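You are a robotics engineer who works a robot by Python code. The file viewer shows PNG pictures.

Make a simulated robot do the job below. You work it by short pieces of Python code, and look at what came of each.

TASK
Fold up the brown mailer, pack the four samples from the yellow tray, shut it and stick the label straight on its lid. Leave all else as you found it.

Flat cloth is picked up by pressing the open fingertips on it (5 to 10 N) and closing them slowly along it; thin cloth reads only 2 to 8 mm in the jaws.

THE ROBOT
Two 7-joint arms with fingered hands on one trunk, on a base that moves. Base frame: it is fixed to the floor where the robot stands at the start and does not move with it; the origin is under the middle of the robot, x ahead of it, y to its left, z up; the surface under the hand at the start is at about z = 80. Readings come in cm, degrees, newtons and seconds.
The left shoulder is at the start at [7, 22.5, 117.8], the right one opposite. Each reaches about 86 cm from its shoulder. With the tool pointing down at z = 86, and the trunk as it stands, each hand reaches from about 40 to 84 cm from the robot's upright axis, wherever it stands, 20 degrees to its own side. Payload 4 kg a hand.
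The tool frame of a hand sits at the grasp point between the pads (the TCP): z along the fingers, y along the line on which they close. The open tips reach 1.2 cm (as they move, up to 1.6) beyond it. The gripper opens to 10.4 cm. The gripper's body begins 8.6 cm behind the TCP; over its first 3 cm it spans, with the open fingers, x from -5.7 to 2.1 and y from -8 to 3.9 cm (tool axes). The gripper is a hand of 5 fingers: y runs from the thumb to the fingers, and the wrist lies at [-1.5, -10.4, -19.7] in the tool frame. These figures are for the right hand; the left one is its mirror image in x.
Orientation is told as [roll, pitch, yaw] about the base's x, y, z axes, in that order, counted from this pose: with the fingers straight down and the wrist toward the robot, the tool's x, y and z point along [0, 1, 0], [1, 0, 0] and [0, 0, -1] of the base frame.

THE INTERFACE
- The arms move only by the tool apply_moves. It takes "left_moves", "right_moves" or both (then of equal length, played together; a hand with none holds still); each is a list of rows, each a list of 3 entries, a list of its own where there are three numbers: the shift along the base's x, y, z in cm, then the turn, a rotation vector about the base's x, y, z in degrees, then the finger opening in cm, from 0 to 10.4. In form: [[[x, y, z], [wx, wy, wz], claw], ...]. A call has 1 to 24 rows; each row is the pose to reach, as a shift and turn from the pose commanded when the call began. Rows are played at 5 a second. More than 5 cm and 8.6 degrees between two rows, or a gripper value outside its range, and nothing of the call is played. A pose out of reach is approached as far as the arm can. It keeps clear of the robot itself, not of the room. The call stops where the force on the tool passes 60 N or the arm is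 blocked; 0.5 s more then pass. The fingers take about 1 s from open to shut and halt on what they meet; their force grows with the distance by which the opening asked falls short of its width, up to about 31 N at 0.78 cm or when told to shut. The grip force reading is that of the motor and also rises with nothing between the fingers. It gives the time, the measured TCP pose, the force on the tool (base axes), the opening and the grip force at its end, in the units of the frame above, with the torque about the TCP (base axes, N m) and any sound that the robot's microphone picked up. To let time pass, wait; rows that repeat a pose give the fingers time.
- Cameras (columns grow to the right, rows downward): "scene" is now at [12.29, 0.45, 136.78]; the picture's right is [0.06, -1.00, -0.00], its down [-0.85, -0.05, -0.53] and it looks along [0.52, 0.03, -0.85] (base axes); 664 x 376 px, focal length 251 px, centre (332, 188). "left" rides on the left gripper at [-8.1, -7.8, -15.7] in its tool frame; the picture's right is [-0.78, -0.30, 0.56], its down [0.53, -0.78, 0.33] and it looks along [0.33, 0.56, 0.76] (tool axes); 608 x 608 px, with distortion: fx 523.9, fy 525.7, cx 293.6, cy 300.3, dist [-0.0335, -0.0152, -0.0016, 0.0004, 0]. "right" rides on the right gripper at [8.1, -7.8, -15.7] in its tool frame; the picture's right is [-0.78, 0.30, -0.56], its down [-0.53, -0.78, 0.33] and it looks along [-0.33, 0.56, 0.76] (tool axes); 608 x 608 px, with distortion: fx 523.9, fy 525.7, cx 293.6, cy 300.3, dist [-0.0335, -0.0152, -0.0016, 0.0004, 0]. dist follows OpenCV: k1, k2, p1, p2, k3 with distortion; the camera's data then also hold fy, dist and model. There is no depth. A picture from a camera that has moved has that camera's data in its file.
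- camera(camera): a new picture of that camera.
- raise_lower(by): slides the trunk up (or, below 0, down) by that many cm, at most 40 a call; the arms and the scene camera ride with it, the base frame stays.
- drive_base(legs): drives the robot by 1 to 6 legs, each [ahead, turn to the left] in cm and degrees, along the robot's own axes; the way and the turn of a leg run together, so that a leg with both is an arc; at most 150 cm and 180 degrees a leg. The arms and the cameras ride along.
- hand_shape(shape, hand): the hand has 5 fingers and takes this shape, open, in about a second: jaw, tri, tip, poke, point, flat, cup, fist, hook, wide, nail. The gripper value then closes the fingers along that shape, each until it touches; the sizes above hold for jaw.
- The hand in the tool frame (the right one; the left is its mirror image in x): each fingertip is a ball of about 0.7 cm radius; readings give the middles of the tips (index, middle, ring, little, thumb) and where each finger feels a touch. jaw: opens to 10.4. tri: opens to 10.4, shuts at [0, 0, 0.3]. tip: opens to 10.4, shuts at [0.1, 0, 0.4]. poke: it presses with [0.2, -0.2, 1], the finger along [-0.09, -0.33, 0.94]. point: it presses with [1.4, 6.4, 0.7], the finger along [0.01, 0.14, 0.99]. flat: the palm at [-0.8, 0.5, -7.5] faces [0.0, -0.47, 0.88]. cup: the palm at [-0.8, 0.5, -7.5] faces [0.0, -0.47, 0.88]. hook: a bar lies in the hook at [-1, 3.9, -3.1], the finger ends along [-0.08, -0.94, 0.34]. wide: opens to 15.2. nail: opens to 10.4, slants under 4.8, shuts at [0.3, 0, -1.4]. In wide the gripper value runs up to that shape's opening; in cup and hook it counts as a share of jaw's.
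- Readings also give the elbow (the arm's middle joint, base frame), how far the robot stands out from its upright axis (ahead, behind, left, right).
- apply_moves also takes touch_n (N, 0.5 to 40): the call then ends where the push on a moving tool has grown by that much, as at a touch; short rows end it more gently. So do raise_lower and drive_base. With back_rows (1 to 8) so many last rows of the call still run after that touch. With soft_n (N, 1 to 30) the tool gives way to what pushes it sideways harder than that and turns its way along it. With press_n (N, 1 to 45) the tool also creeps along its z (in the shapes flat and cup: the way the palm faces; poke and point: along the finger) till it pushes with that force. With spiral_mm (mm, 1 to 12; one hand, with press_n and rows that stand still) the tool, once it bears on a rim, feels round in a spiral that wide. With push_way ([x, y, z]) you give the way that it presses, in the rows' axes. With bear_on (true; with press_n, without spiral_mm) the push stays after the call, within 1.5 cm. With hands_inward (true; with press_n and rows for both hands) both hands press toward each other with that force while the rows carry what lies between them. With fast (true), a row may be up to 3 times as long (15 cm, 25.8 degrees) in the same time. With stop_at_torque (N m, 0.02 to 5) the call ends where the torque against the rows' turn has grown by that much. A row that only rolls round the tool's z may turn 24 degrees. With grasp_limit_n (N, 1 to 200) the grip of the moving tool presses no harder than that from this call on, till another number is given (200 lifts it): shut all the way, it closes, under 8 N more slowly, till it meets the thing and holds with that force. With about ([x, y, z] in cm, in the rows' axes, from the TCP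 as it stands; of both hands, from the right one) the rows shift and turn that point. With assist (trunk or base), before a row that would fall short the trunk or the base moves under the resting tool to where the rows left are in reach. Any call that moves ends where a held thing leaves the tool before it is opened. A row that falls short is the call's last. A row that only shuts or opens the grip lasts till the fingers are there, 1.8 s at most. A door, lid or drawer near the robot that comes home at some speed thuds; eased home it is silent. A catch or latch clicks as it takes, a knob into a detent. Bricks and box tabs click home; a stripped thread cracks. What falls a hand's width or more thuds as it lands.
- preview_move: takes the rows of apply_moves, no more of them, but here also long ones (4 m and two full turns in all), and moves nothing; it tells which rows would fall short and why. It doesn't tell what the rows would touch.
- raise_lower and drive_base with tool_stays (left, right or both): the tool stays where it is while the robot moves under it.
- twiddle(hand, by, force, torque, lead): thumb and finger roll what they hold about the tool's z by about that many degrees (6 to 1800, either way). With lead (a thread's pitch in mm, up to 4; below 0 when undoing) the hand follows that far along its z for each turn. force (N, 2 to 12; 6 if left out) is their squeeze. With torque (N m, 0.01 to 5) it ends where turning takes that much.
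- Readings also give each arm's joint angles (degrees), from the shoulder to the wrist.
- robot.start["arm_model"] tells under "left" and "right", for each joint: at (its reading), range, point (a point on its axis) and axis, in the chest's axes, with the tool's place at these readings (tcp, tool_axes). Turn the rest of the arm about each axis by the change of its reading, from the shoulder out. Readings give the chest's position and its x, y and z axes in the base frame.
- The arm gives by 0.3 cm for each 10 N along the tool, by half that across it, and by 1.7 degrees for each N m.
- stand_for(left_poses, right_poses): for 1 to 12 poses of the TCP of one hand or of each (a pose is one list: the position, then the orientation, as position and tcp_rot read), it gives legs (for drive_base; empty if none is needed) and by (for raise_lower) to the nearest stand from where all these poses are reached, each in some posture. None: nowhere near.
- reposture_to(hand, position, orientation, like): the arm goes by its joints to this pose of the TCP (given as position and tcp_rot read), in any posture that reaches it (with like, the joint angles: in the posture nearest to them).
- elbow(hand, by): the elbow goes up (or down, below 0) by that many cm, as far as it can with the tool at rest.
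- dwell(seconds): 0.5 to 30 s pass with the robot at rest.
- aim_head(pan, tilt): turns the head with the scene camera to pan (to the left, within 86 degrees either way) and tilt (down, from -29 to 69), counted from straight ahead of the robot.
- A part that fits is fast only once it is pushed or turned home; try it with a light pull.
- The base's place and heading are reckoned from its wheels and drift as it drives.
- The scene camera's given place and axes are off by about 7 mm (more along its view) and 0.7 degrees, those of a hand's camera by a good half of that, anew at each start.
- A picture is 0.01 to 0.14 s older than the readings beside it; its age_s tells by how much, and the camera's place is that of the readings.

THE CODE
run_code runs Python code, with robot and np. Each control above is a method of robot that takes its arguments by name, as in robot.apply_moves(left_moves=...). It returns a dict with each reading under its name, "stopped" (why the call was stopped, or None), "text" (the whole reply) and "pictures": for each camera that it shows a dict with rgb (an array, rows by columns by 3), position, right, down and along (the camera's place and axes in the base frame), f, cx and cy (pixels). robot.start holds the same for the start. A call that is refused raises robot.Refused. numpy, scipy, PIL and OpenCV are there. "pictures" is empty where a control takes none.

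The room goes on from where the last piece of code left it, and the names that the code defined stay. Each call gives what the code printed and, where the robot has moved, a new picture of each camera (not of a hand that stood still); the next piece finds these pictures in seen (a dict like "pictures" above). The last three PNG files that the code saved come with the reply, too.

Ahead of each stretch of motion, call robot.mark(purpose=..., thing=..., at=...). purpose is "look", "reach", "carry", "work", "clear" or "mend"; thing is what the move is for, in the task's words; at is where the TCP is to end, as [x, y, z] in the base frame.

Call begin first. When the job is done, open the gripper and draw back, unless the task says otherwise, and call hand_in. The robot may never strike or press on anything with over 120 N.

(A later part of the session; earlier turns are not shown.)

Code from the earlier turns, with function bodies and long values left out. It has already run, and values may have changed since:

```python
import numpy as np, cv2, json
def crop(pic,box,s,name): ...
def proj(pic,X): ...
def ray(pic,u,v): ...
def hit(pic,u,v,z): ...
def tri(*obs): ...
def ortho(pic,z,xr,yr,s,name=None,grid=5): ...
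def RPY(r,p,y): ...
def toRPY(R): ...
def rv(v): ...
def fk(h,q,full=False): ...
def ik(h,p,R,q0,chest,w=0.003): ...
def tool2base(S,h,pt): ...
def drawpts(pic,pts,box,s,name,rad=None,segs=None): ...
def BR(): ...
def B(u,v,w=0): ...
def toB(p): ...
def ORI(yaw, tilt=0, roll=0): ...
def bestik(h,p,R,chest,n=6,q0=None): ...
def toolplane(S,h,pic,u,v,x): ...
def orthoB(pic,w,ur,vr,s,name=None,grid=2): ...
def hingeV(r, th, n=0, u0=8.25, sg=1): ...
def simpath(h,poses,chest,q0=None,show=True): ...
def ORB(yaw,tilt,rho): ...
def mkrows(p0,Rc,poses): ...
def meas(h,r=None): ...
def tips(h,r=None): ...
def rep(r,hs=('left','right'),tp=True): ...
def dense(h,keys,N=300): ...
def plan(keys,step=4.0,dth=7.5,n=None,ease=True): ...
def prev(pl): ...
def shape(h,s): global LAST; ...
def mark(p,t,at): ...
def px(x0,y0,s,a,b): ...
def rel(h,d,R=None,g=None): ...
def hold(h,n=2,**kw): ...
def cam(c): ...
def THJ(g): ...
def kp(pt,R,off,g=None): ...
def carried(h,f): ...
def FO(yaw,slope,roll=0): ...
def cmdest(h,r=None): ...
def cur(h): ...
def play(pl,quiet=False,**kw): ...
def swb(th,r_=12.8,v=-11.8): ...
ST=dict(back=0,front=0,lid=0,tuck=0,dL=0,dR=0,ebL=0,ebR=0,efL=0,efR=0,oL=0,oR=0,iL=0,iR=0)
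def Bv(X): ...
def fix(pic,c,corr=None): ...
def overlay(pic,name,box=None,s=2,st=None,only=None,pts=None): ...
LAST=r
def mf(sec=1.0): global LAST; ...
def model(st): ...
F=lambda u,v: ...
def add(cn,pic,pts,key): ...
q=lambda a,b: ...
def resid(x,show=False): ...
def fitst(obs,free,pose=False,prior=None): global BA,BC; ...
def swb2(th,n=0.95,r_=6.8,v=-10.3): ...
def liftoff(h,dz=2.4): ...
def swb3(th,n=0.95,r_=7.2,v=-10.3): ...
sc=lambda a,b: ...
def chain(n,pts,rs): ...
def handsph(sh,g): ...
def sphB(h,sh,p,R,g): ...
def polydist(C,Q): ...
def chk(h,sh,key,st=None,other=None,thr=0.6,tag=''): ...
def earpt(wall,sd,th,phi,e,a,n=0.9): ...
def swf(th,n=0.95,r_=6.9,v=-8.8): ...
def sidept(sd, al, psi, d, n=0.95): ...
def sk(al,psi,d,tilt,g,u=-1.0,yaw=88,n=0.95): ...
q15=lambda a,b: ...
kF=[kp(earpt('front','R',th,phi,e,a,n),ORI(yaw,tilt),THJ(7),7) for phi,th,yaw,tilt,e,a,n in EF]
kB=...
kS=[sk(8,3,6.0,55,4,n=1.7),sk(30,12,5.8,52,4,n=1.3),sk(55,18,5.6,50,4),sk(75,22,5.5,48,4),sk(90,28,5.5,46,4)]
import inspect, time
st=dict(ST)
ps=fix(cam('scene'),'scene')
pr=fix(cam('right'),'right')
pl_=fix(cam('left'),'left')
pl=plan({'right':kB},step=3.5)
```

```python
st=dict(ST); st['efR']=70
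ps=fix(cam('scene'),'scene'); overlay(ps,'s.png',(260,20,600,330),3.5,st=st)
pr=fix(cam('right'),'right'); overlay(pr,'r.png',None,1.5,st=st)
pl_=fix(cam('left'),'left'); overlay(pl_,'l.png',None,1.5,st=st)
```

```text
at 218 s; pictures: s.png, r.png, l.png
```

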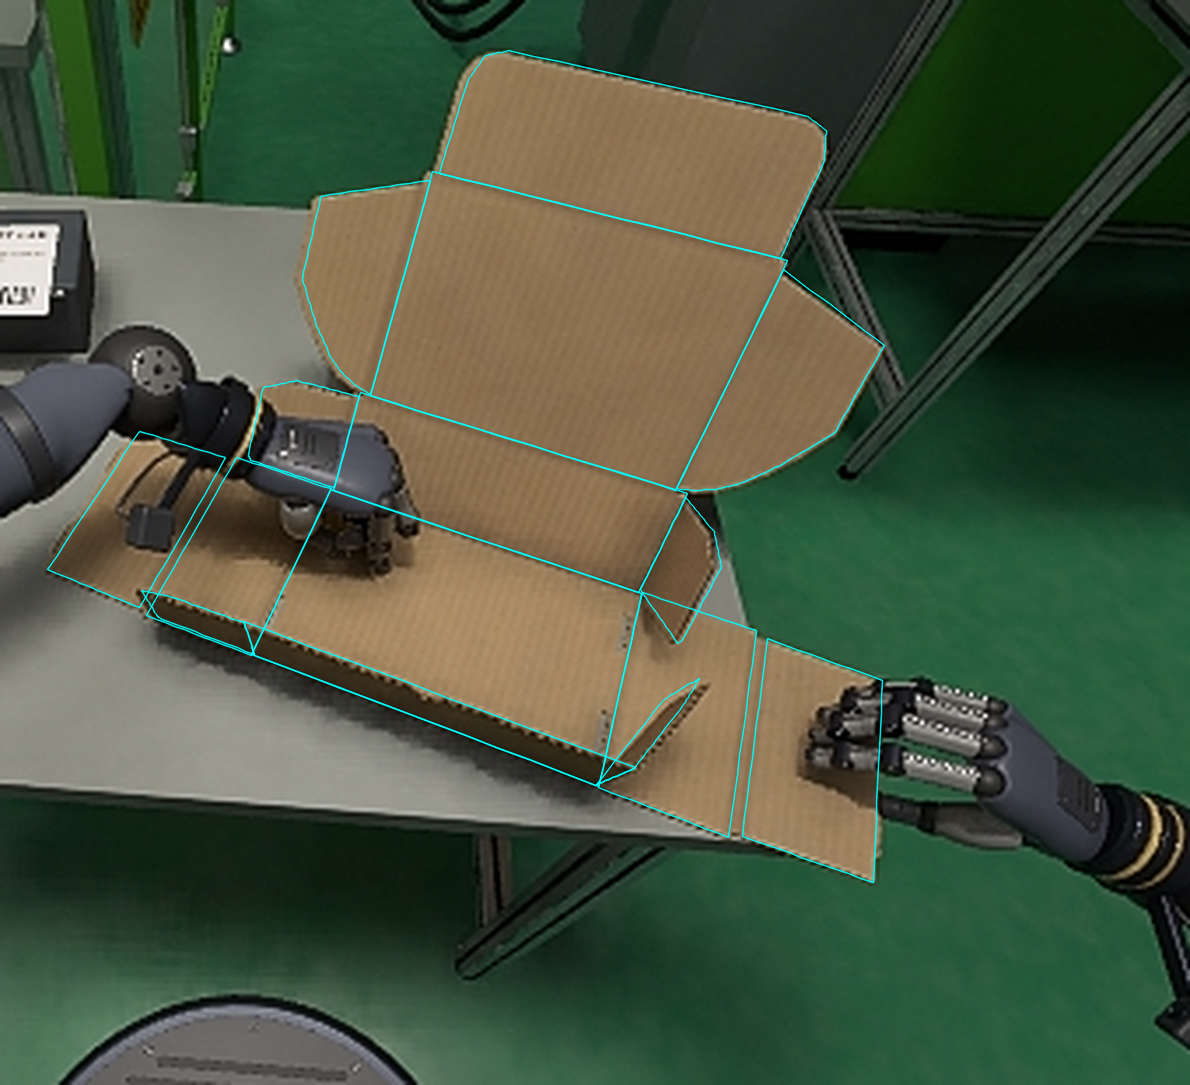

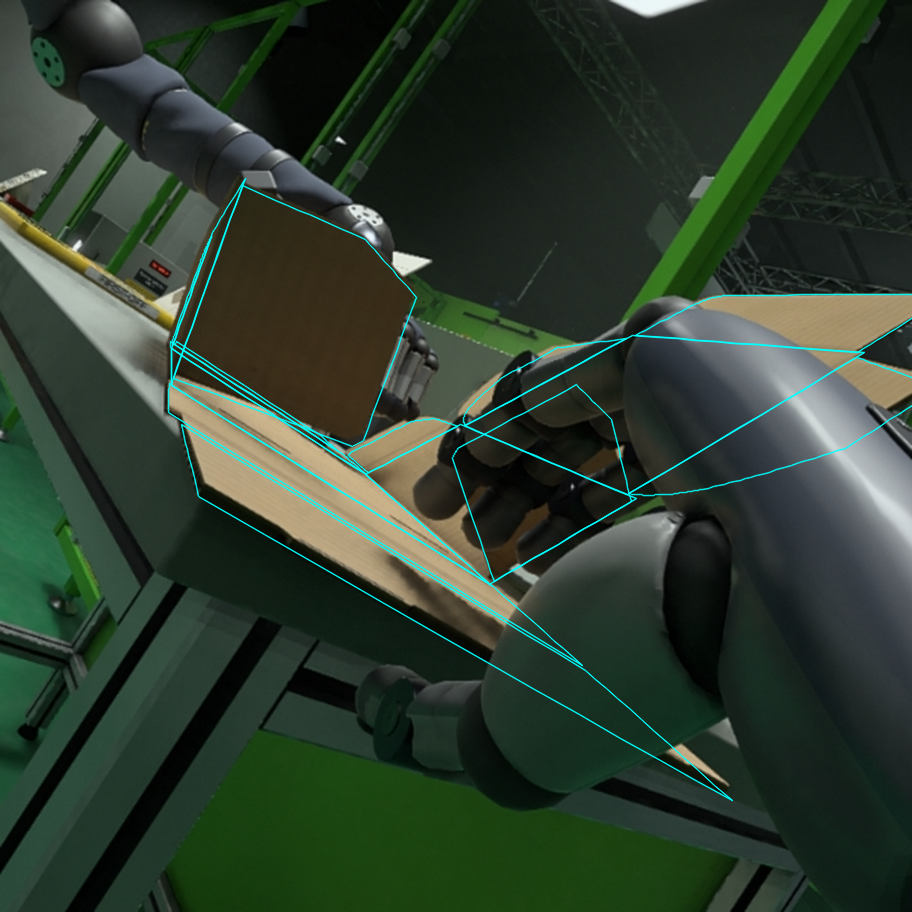

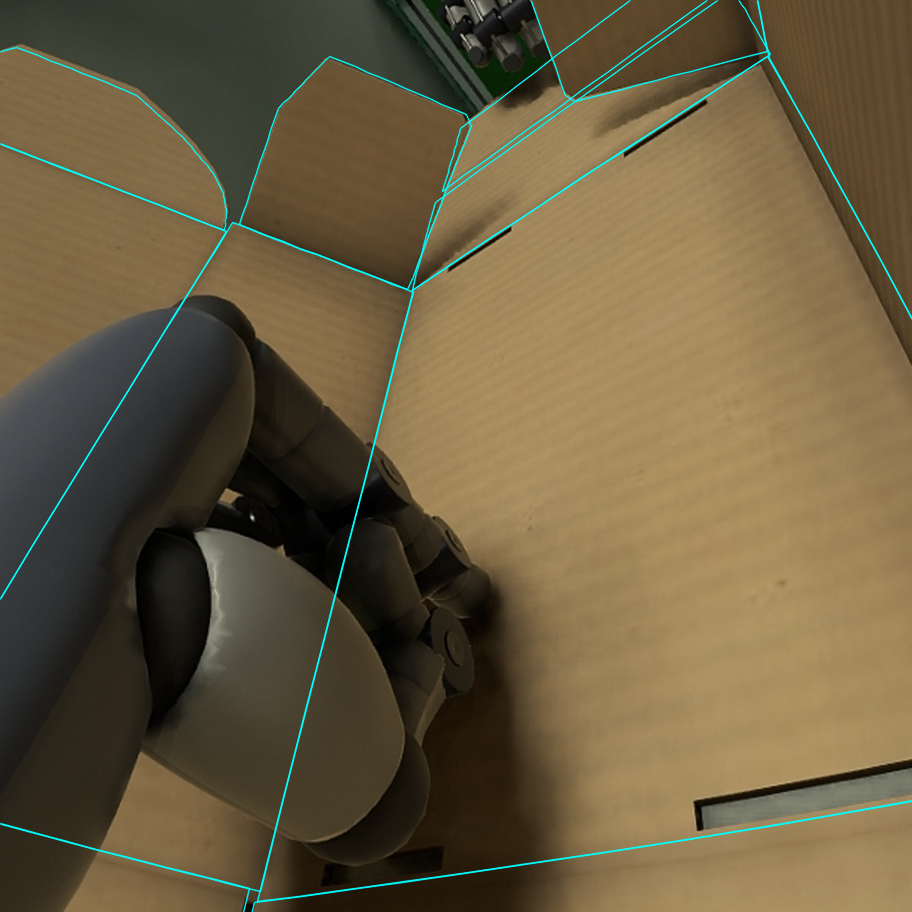

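```python
ST['efR']=68
mark('work','brown mailer: raise right side wall',kS[-1][0])
pl=plan({'right':kS[:3]},step=2.8)
r=play(pl)
st=dict(ST); st['oR']=55
ps=fix(cam('scene'),'scene'); overlay(ps,'s.png',(260,20,600,330),3.5,st=st)
pr=fix(cam('right'),'right'); overlay(pr,'r.png',None,1.5,st=st)
pl_=fix(cam('left'),'left'); overlay(pl_,'l.png',None,1.5,st=st)
```

```text
t 219.8 stopped: None | chest [-0.21, 0.2, 117.63]
  right tcpB [ -1.05 -19.    15.23] rot [0.1, -50.3, 69.3] F [1.0, -0.3, -1.8] T [-0.04, 0.0, -0.01] w 3.92 0.0 q [-21.3, 51.4, 21.4, 104.9, 139.9, -71.0, -84.0] elb [1.53, -48.6, 98.3]
     tipsB [[-1.67, -16.86, 17.04], [0.17, -17.05, 17.1], [1.8, -17.26, 17.2], [3.3, -18.16, 18.28], [-1.06, -20.57, 12.89]]
  > left_still pressing with: 16
  > left_touch: [[-0.35, 0.56, 0.99], -, -, -, -]
  > right_touch: [-, -, -, -, [-0.09, -2.17, 0.7]]
  > right joints allow a turn about the tool's z of: [60.0, -120.0]
at 220 s; pictures: scene, right, s.png, r.png, l.png
```

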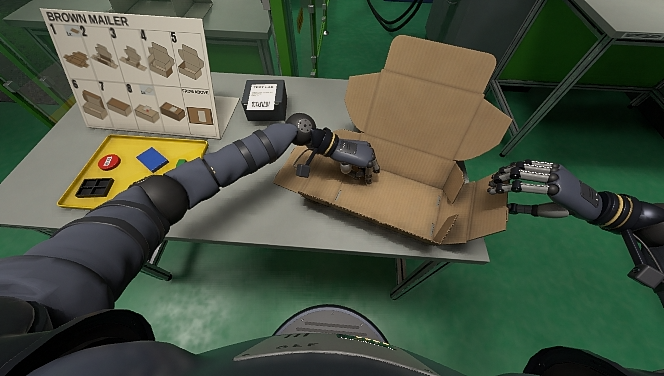

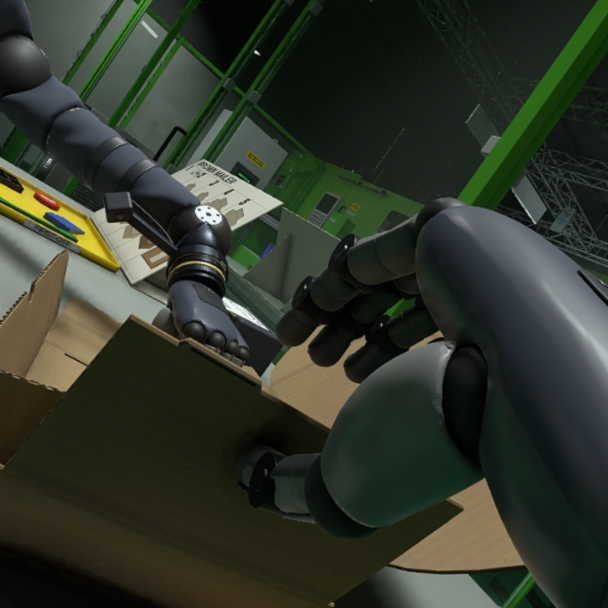

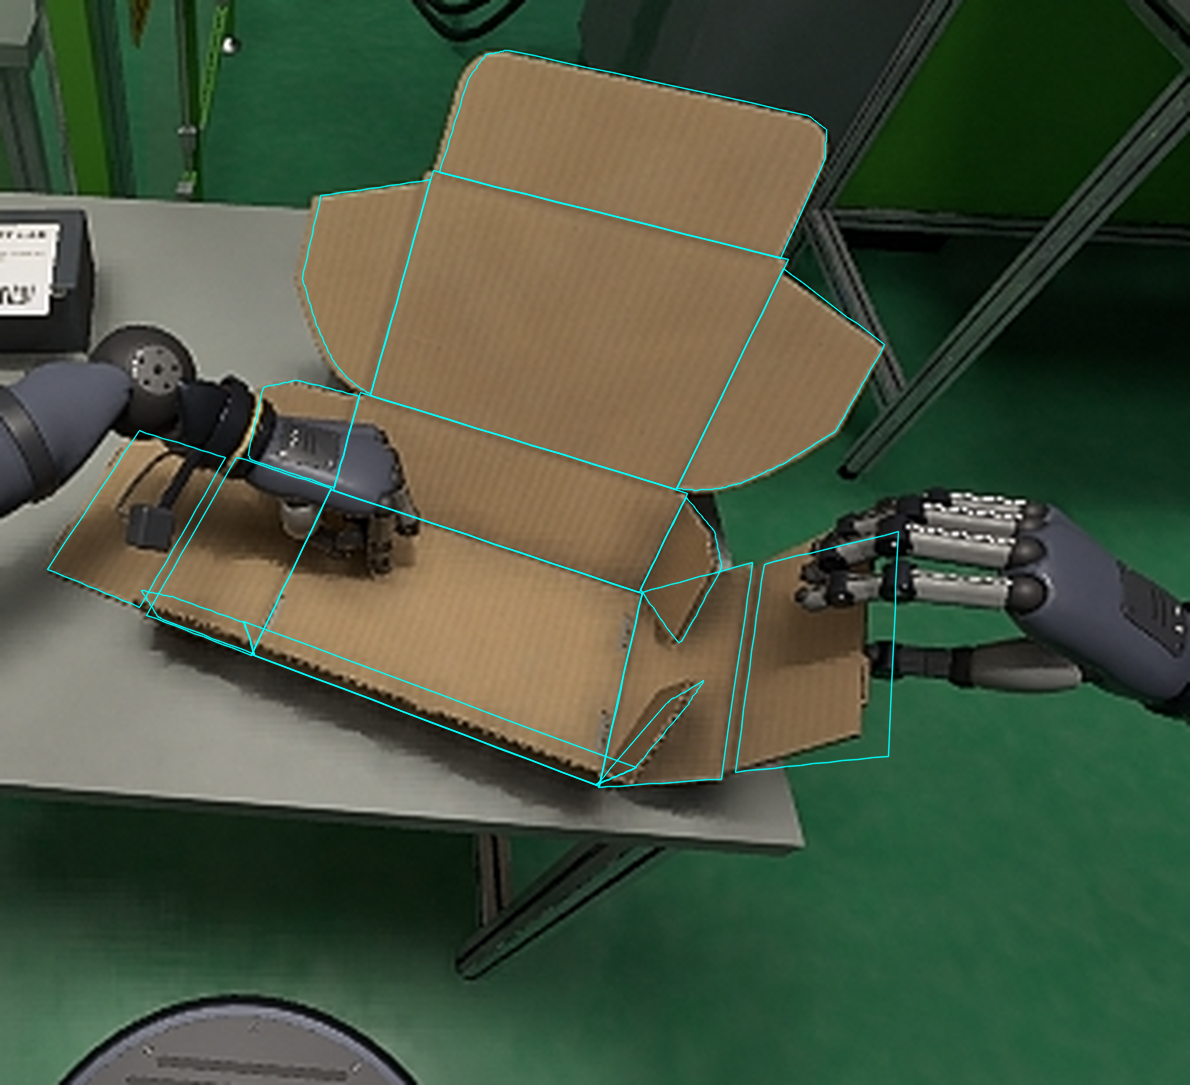

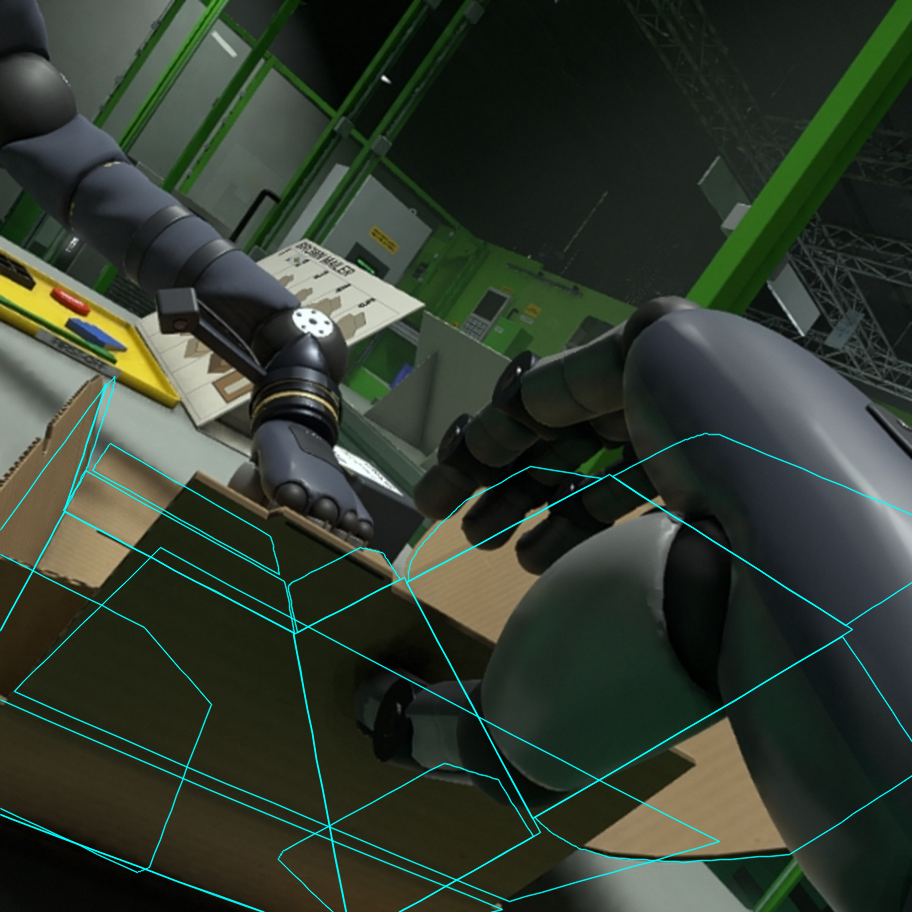

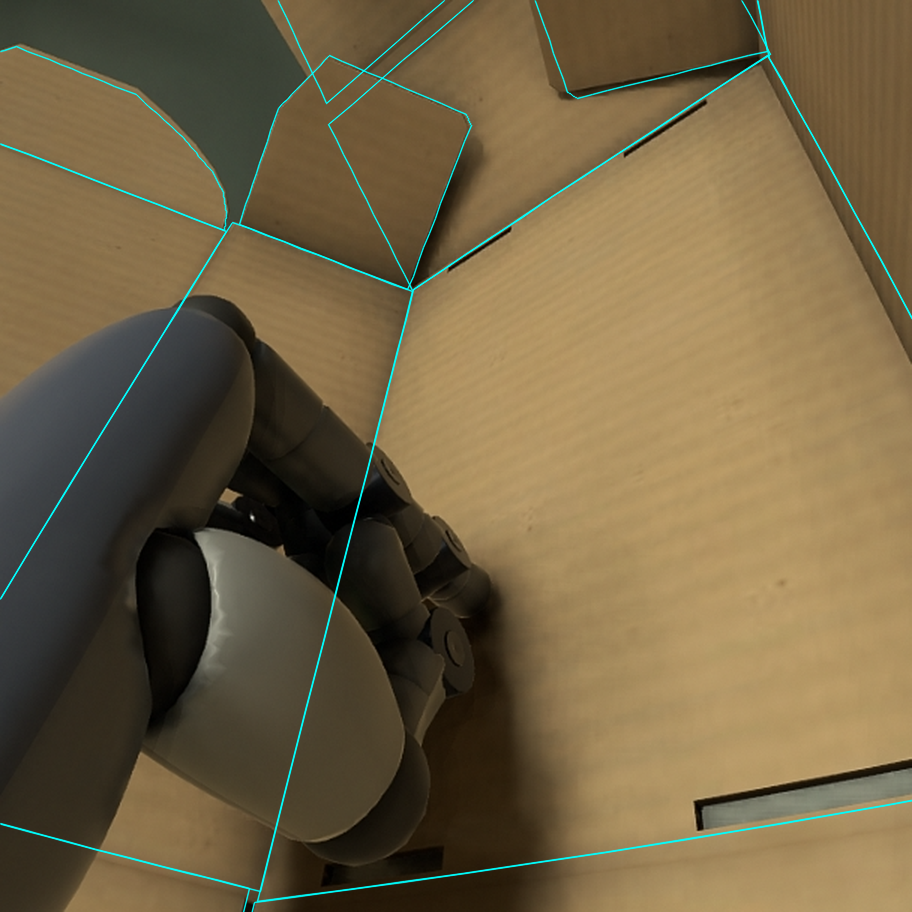

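```python
M=model(ST)
for k in ['front','efR','efL','oR','iR','ebR']:
    print(k, np.round(M[k],2).tolist())
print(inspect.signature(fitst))
ps=cam('scene'); pr=cam('right'); pl_=cam('left')
crop(ps,(400,150,540,270),8,'s.png')
crop(pr,(0,220,304,608),3,'r.png')
```

```text
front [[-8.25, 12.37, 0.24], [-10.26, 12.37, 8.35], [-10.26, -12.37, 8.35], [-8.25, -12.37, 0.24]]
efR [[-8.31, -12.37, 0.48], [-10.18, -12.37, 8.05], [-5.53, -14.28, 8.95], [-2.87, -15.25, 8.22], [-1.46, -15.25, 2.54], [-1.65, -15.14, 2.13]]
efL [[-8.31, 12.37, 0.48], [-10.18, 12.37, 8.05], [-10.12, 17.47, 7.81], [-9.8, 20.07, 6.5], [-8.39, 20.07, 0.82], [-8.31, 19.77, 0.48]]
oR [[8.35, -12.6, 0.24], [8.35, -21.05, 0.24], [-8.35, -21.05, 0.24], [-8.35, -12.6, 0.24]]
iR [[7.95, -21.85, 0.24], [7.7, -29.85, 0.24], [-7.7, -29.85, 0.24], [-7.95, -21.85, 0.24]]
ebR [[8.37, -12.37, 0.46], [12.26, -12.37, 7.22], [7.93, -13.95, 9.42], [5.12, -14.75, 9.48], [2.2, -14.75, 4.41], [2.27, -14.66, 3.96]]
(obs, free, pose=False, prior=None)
at 220 s; pictures: s.png, r.png
```

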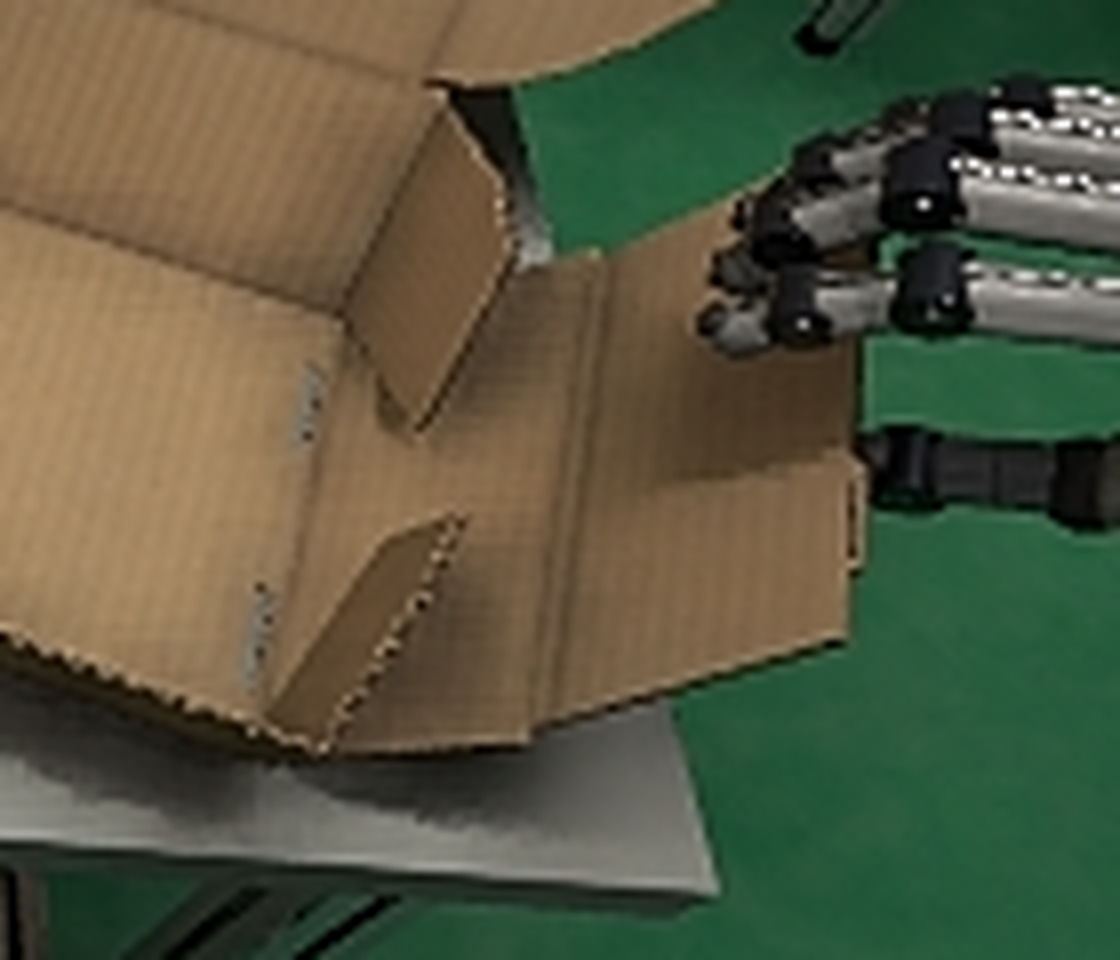

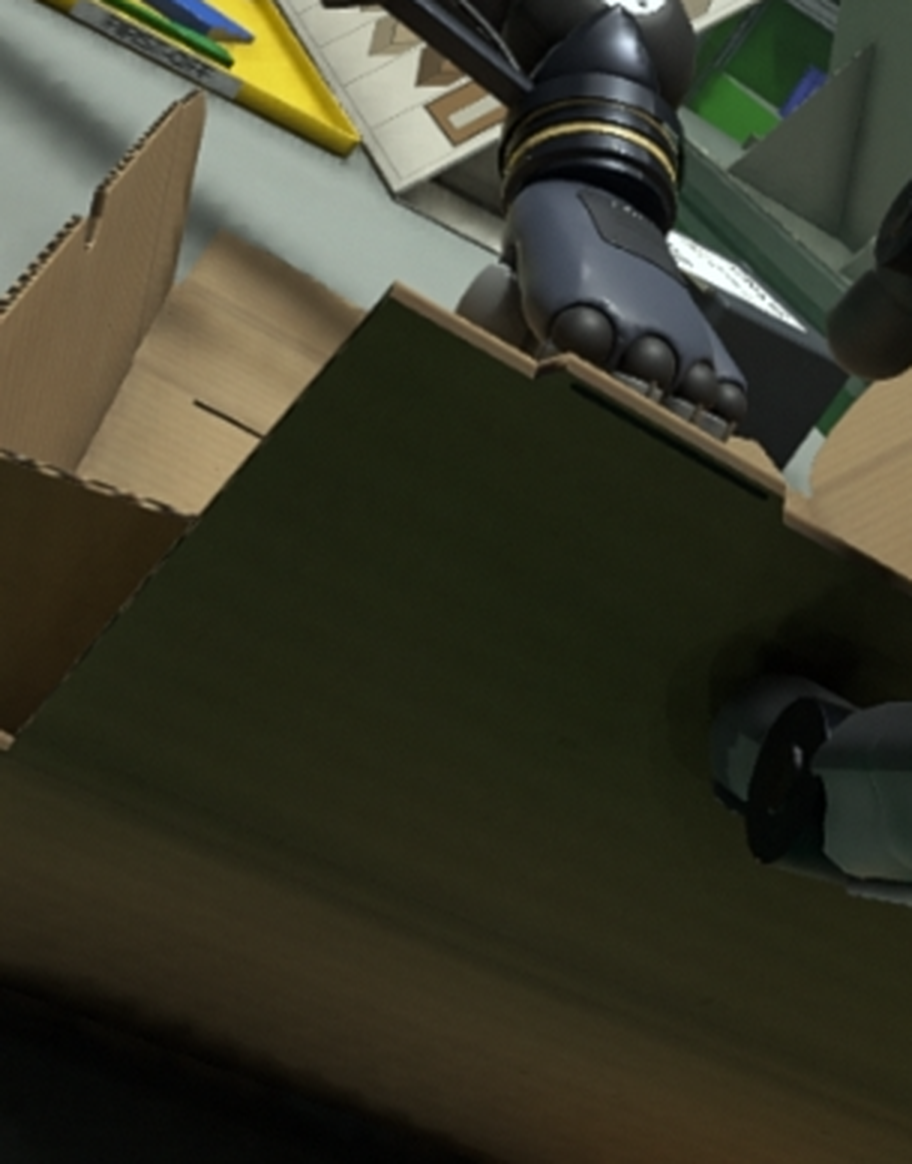

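```python
S_=lambda x,y:(400+x/8,150+y/8)
R_=lambda x,y:(0+x/3,220+y/3)
obs=[('scene',ps,('front',2),S_(322,752)),('scene',ps,('oR',2),S_(530,742)),('scene',ps,('oR',1),S_(600,253)),
('scene',ps,('iR',2),S_(845,640)),('scene',ps,('ebR',4),S_(418,432)),('scene',ps,('efR',2),S_(455,515)),
('right',pr,('iR',2),R_(395,287)),('right',pr,('efL',2),R_(170,105))]
ST['oR']=52; ST['iR']=15
try:
    out=fitst(obs,['front','oR','iR','efR','ebR'],pose=False); print(out)
except Exception as e:
    import traceback; traceback.print_exc()
print(ST)
```

```text
{'front': np.float64(68.4), 'oR': np.float64(53.7), 'iR': np.float64(17.7), 'efR': np.float64(68.0), 'ebR': np.float64(76.2)} [ 45.63 -12.33  80.  ] -18.81 res 14.7 3.85
None
{'back': np.float64(60.1), 'front': np.float64(68.4), 'lid': np.float64(0.5), 'tuck': 0, 'dL': 0, 'dR': 3, 'ebL': 0, 'ebR': np.float64(76.2), 'efL': 0, 'efR': np.float64(68.0), 'oL': 0, 'oR': np.float64(53.7), 'iL': 0, 'iR': np.float64(17.7)}
at 220 s; pictures: none, as the robot has not moved
```

```python
for a_ in [(54,18,5.5),(90,0,5.5),(90,90,5.5),(90,180,5.5),(90,90,0),(90,90,-2)]:
    print(a_, np.round(sidept(-1,*a_),2), np.round(sidept(-1,*a_,n=0),2))
print(tips('right'))
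print(THJ(4),THJ(10.4))
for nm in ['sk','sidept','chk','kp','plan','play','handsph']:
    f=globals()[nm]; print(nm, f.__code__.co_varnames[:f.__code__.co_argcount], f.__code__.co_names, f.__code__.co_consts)
```

```text
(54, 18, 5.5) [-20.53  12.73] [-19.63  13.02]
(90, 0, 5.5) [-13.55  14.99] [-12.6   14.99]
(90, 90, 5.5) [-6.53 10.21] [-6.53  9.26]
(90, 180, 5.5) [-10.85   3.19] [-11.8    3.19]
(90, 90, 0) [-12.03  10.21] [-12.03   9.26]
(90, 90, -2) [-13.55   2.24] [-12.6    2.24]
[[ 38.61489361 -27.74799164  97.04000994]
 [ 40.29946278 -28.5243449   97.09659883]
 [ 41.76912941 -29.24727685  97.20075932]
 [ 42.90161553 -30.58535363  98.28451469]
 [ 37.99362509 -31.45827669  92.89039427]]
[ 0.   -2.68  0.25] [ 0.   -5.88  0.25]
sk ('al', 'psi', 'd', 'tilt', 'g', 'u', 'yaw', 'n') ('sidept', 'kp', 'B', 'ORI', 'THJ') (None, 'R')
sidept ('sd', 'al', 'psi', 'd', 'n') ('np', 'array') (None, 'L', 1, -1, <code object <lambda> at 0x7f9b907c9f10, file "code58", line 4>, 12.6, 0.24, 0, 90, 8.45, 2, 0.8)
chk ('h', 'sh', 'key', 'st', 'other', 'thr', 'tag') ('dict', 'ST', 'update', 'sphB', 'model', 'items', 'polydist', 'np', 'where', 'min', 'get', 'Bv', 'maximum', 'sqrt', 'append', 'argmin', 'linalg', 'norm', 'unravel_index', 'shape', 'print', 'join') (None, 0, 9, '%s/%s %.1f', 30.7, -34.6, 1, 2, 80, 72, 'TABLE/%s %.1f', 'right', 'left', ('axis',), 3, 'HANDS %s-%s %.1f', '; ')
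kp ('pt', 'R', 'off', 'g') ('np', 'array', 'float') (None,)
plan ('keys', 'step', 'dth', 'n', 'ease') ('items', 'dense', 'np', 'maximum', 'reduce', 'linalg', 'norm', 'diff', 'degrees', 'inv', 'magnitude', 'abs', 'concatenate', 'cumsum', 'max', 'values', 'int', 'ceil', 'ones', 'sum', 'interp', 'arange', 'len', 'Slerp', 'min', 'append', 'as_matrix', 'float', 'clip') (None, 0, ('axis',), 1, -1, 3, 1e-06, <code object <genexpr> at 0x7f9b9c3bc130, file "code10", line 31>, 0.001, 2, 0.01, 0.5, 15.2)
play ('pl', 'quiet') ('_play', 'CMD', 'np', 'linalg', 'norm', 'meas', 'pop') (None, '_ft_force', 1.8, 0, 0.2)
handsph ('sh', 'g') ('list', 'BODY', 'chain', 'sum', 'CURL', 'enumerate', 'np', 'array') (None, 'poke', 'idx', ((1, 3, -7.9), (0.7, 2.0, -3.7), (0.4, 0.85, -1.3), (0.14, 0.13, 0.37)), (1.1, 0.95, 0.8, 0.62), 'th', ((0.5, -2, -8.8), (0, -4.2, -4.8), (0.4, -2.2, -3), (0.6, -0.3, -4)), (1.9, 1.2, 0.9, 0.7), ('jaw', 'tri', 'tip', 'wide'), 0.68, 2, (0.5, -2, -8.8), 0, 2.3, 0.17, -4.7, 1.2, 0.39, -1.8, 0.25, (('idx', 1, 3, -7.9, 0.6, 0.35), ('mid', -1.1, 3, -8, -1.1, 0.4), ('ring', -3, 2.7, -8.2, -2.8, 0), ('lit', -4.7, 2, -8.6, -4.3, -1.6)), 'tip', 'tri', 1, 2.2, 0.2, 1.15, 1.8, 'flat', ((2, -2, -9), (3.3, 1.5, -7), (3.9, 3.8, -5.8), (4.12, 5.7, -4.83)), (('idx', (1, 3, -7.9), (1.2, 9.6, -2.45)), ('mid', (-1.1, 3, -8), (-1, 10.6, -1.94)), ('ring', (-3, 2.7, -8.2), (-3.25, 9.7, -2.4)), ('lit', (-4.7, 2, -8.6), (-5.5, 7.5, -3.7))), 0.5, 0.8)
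at 220 s; pictures: none, as the robot has not moved
```

```python
def tf(T,Fg,u=-1.0,yaw=88,h='right'):
    # jaw key from thumb ball centre T=(v,w) and finger ball centre Fg=(v,w), right side
    T=np.array(T,float);Fg=np.array(Fg,float);d=Fg-T
    tilt=np.degrees(np.arctan2(d[1],d[0]))+1.0; g=max(0,np.linalg.norm(d)-1.42)
    return kp(B(u,T[0],T[1]),ORI(yaw,tilt),THJ(g),g)
def tk(T,tilt,g,u=-1.0,yaw=88):
    return kp(B(u,T[0],T[1]),ORI(yaw,tilt),THJ(g),g)
R1=[(70,24,5.5,48),(85,30,5.5,46),(95,42,5.5,45),(96,60,5.5,45),(94,78,5.5,45)]
kR1=[sk(a_,p_,d_,t_,4) for a_,p_,d_,t_ in R1]
L=LAST
oth=('poke',)+tuple(meas('left')[:2])+(0,)
for k,(a_,p_,d_,t_) in zip(kR1,R1):
    print(np.round(toB(k[0]),2)); chk('right','jaw',k,dict(oR=a_,iR=p_,ebR=95,efR=95),other=oth,tag=str((a_,p_)))
pl=plan({'right':kR1},step=2.5); prev(pl)
```

```text
[ -0.94 -14.56  16.68]
(70, 24) iR/thtip 0.2
[ -0.94 -10.05  16.93]
(85, 30) iR/thtip 0.2
[-0.94 -6.42 15.89]
(95, 42) iR/thtip 0.2
[-0.94 -4.89 14.47]
(96, 60) iR/thtip 0.3
[-0.94 -4.43 13.03]
(94, 78) iR/thtip 0.2
8 rows; every row is in reach
at 220 s; pictures: scene
```

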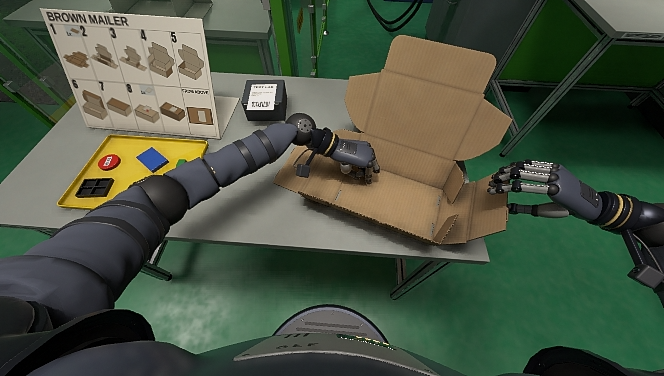

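```python
mark('work','brown mailer: raise right side wall and bend its inner wall over',kR1[2][0])
pl=plan({'right':kR1[:3]},step=2.2)
r=play(pl)
def look(st=None,sb=(260,20,600,330),cams=('scene','right','left')):
    s_=dict(ST); s_.update(st or {})
    global PS
    PS={c:cam(c) for c in cams}
    for c in cams:
        if c=='scene': overlay(fix(PS[c],c),'s.png',sb,3.5,st=s_)
        else: overlay(fix(PS[c],c),c[0]+'.png',None,1.5,st=s_)
look(dict(oR=95,iR=42,ebR=100,efR=100))
```

```text
t 221.7 stopped: None | chest [-0.24, 0.19, 117.75]
  right tcpB [-1.14 -6.49 15.97] rot [0.0, -45.1, 69.6] F [-1.1, -3.4, 0.9] T [-0.07, 0.02, 0.01] w 4.08 0.1 q [-3.9, 55.3, -3.3, 116.4, 127.1, -48.8, -71.1] elb [7.88, -49.4, 98.68]
     tipsB [[-1.77, -4.19, 17.58], [0.08, -4.37, 17.65], [1.7, -4.57, 17.77], [3.21, -5.36, 18.93], [-1.09, -8.34, 13.67]]
  > left_still pressing with: 16
  > left_touch: [[-0.46, 0.59, 0.99], -, -, -, -]
  > right_touch: [-, -, -, -, [0.27, -3.29, 1.25]]
  > right joints allow a turn about the tool's z of: [40.0, -150.0]
at 222 s; pictures: scene, right, s.png, r.png, l.png
```

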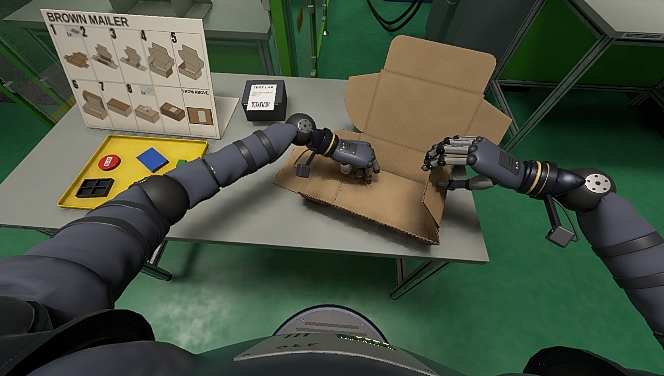

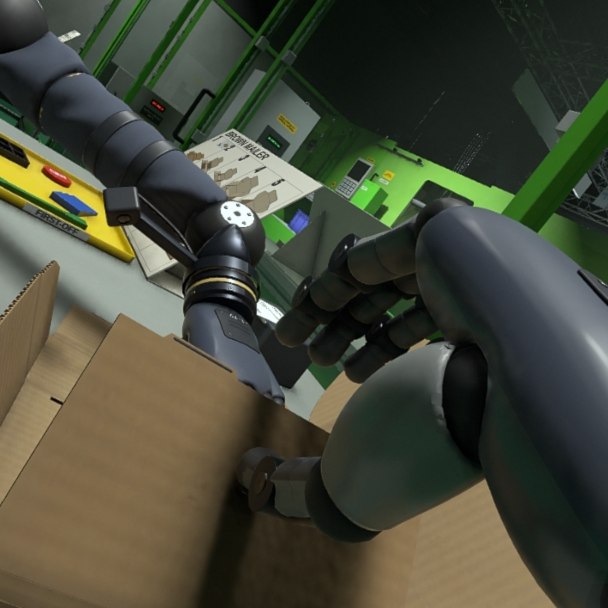

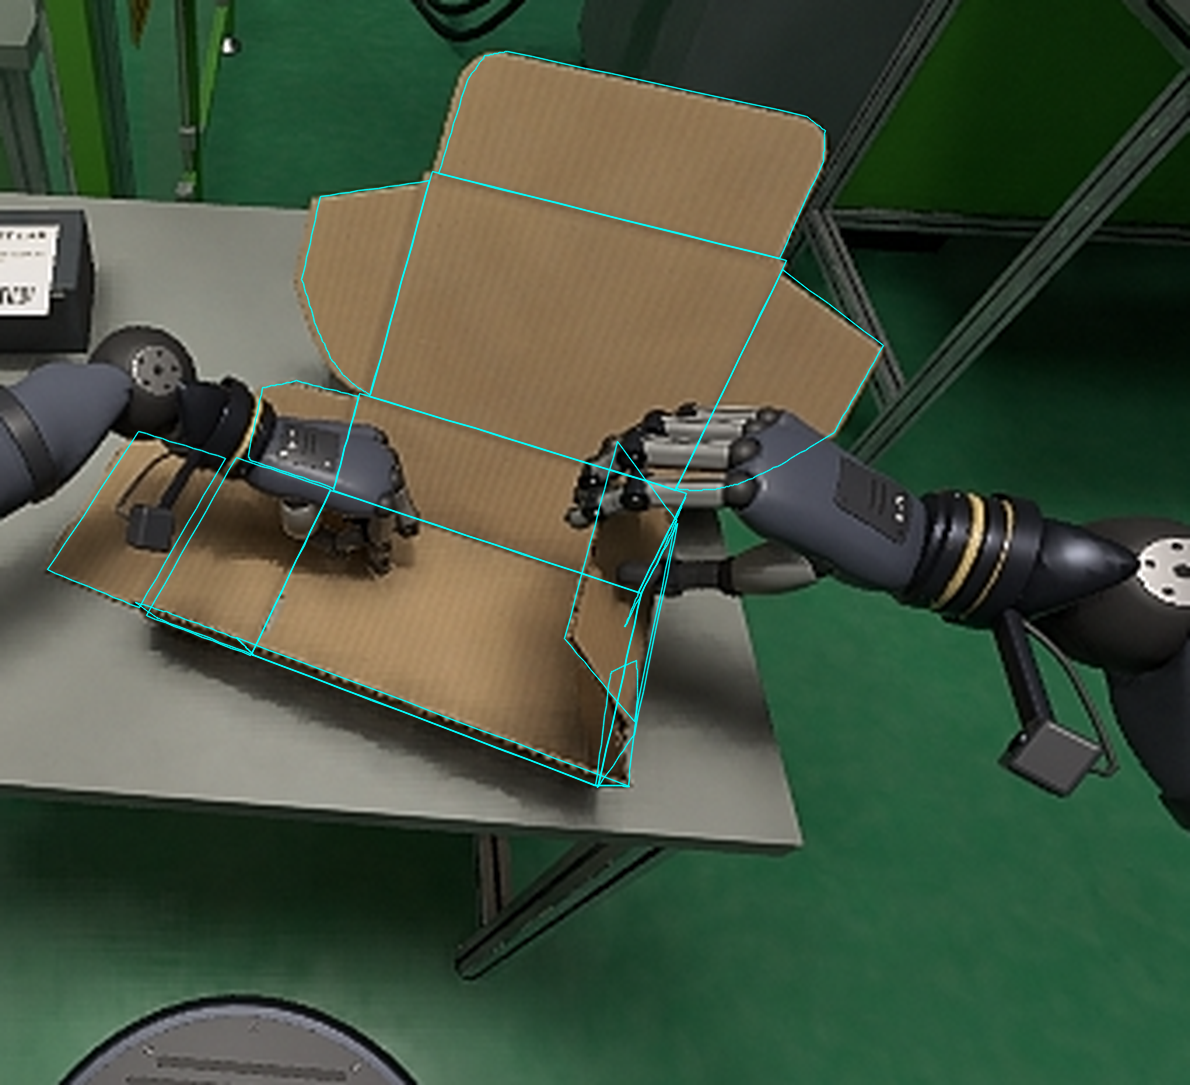

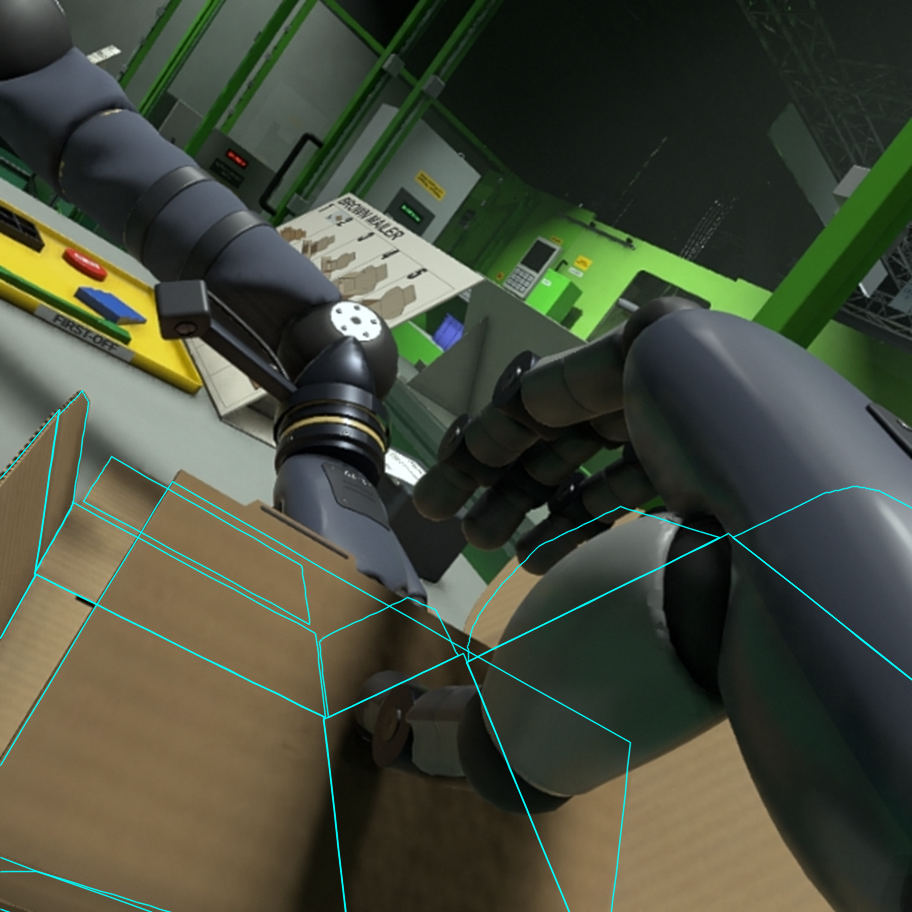

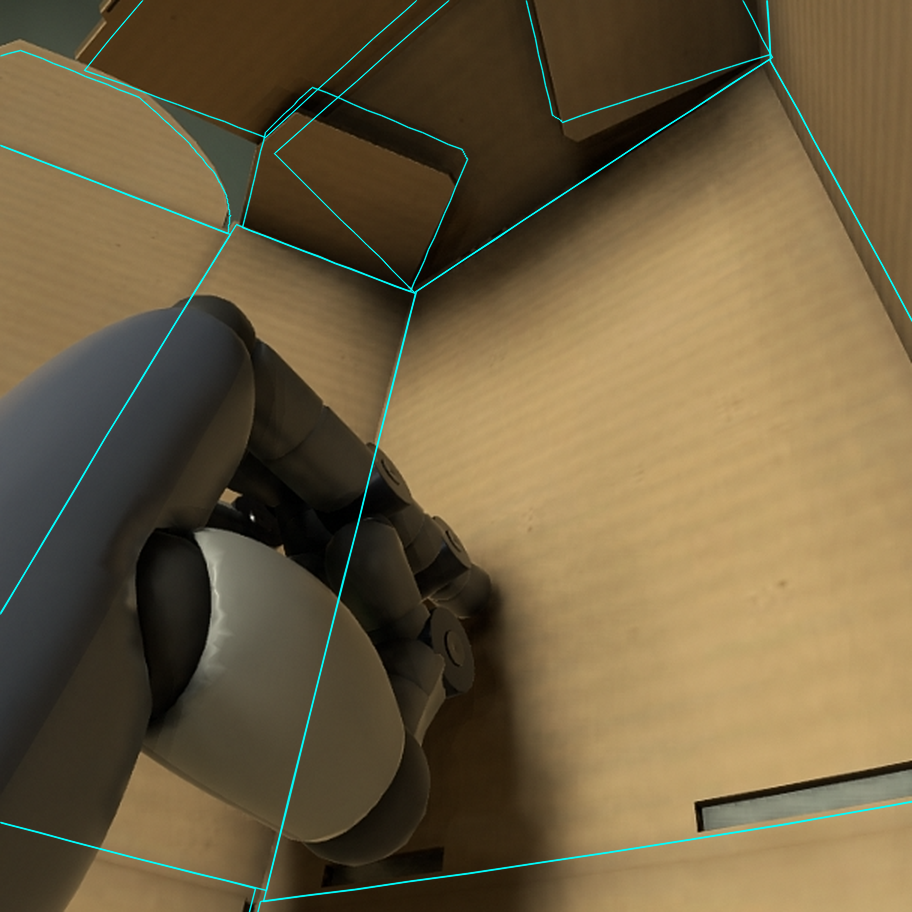

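```python
pl=plan({'right':kR1[3:]},step=1.2)
r=play(pl)
look(dict(oR=96,iR=76,ebR=110,efR=110))
```

```text
t 223.2 stopped: None | chest [-0.24, 0.22, 117.75]
  right tcpB [-0.88 -4.62 13.18] rot [0.1, -45.4, 69.6] F [-0.2, -2.0, 3.4] T [-0.07, 0.0, 0.0] w 3.83 0.0 q [-1.5, 51.2, -8.5, 114.1, 123.4, -47.9, -72.8] elb [8.49, -48.17, 96.67]
     tipsB [[-1.51, -2.33, 14.8], [0.34, -2.51, 14.87], [1.96, -2.7, 14.99], [3.47, -3.5, 16.14], [-0.94, -6.07, 11.27]]
  > left_still pressing with: 16
  > left_touch: [[-0.4, 0.64, 0.98], -, -, -, -]
  > right_touch: [-, -, -, -, [0.46, -2.65, 1.25]]
  > right joints allow a turn about the tool's z of: [30.0, -150.0]
at 223 s; pictures: scene, right, s.png, r.png, l.png
```

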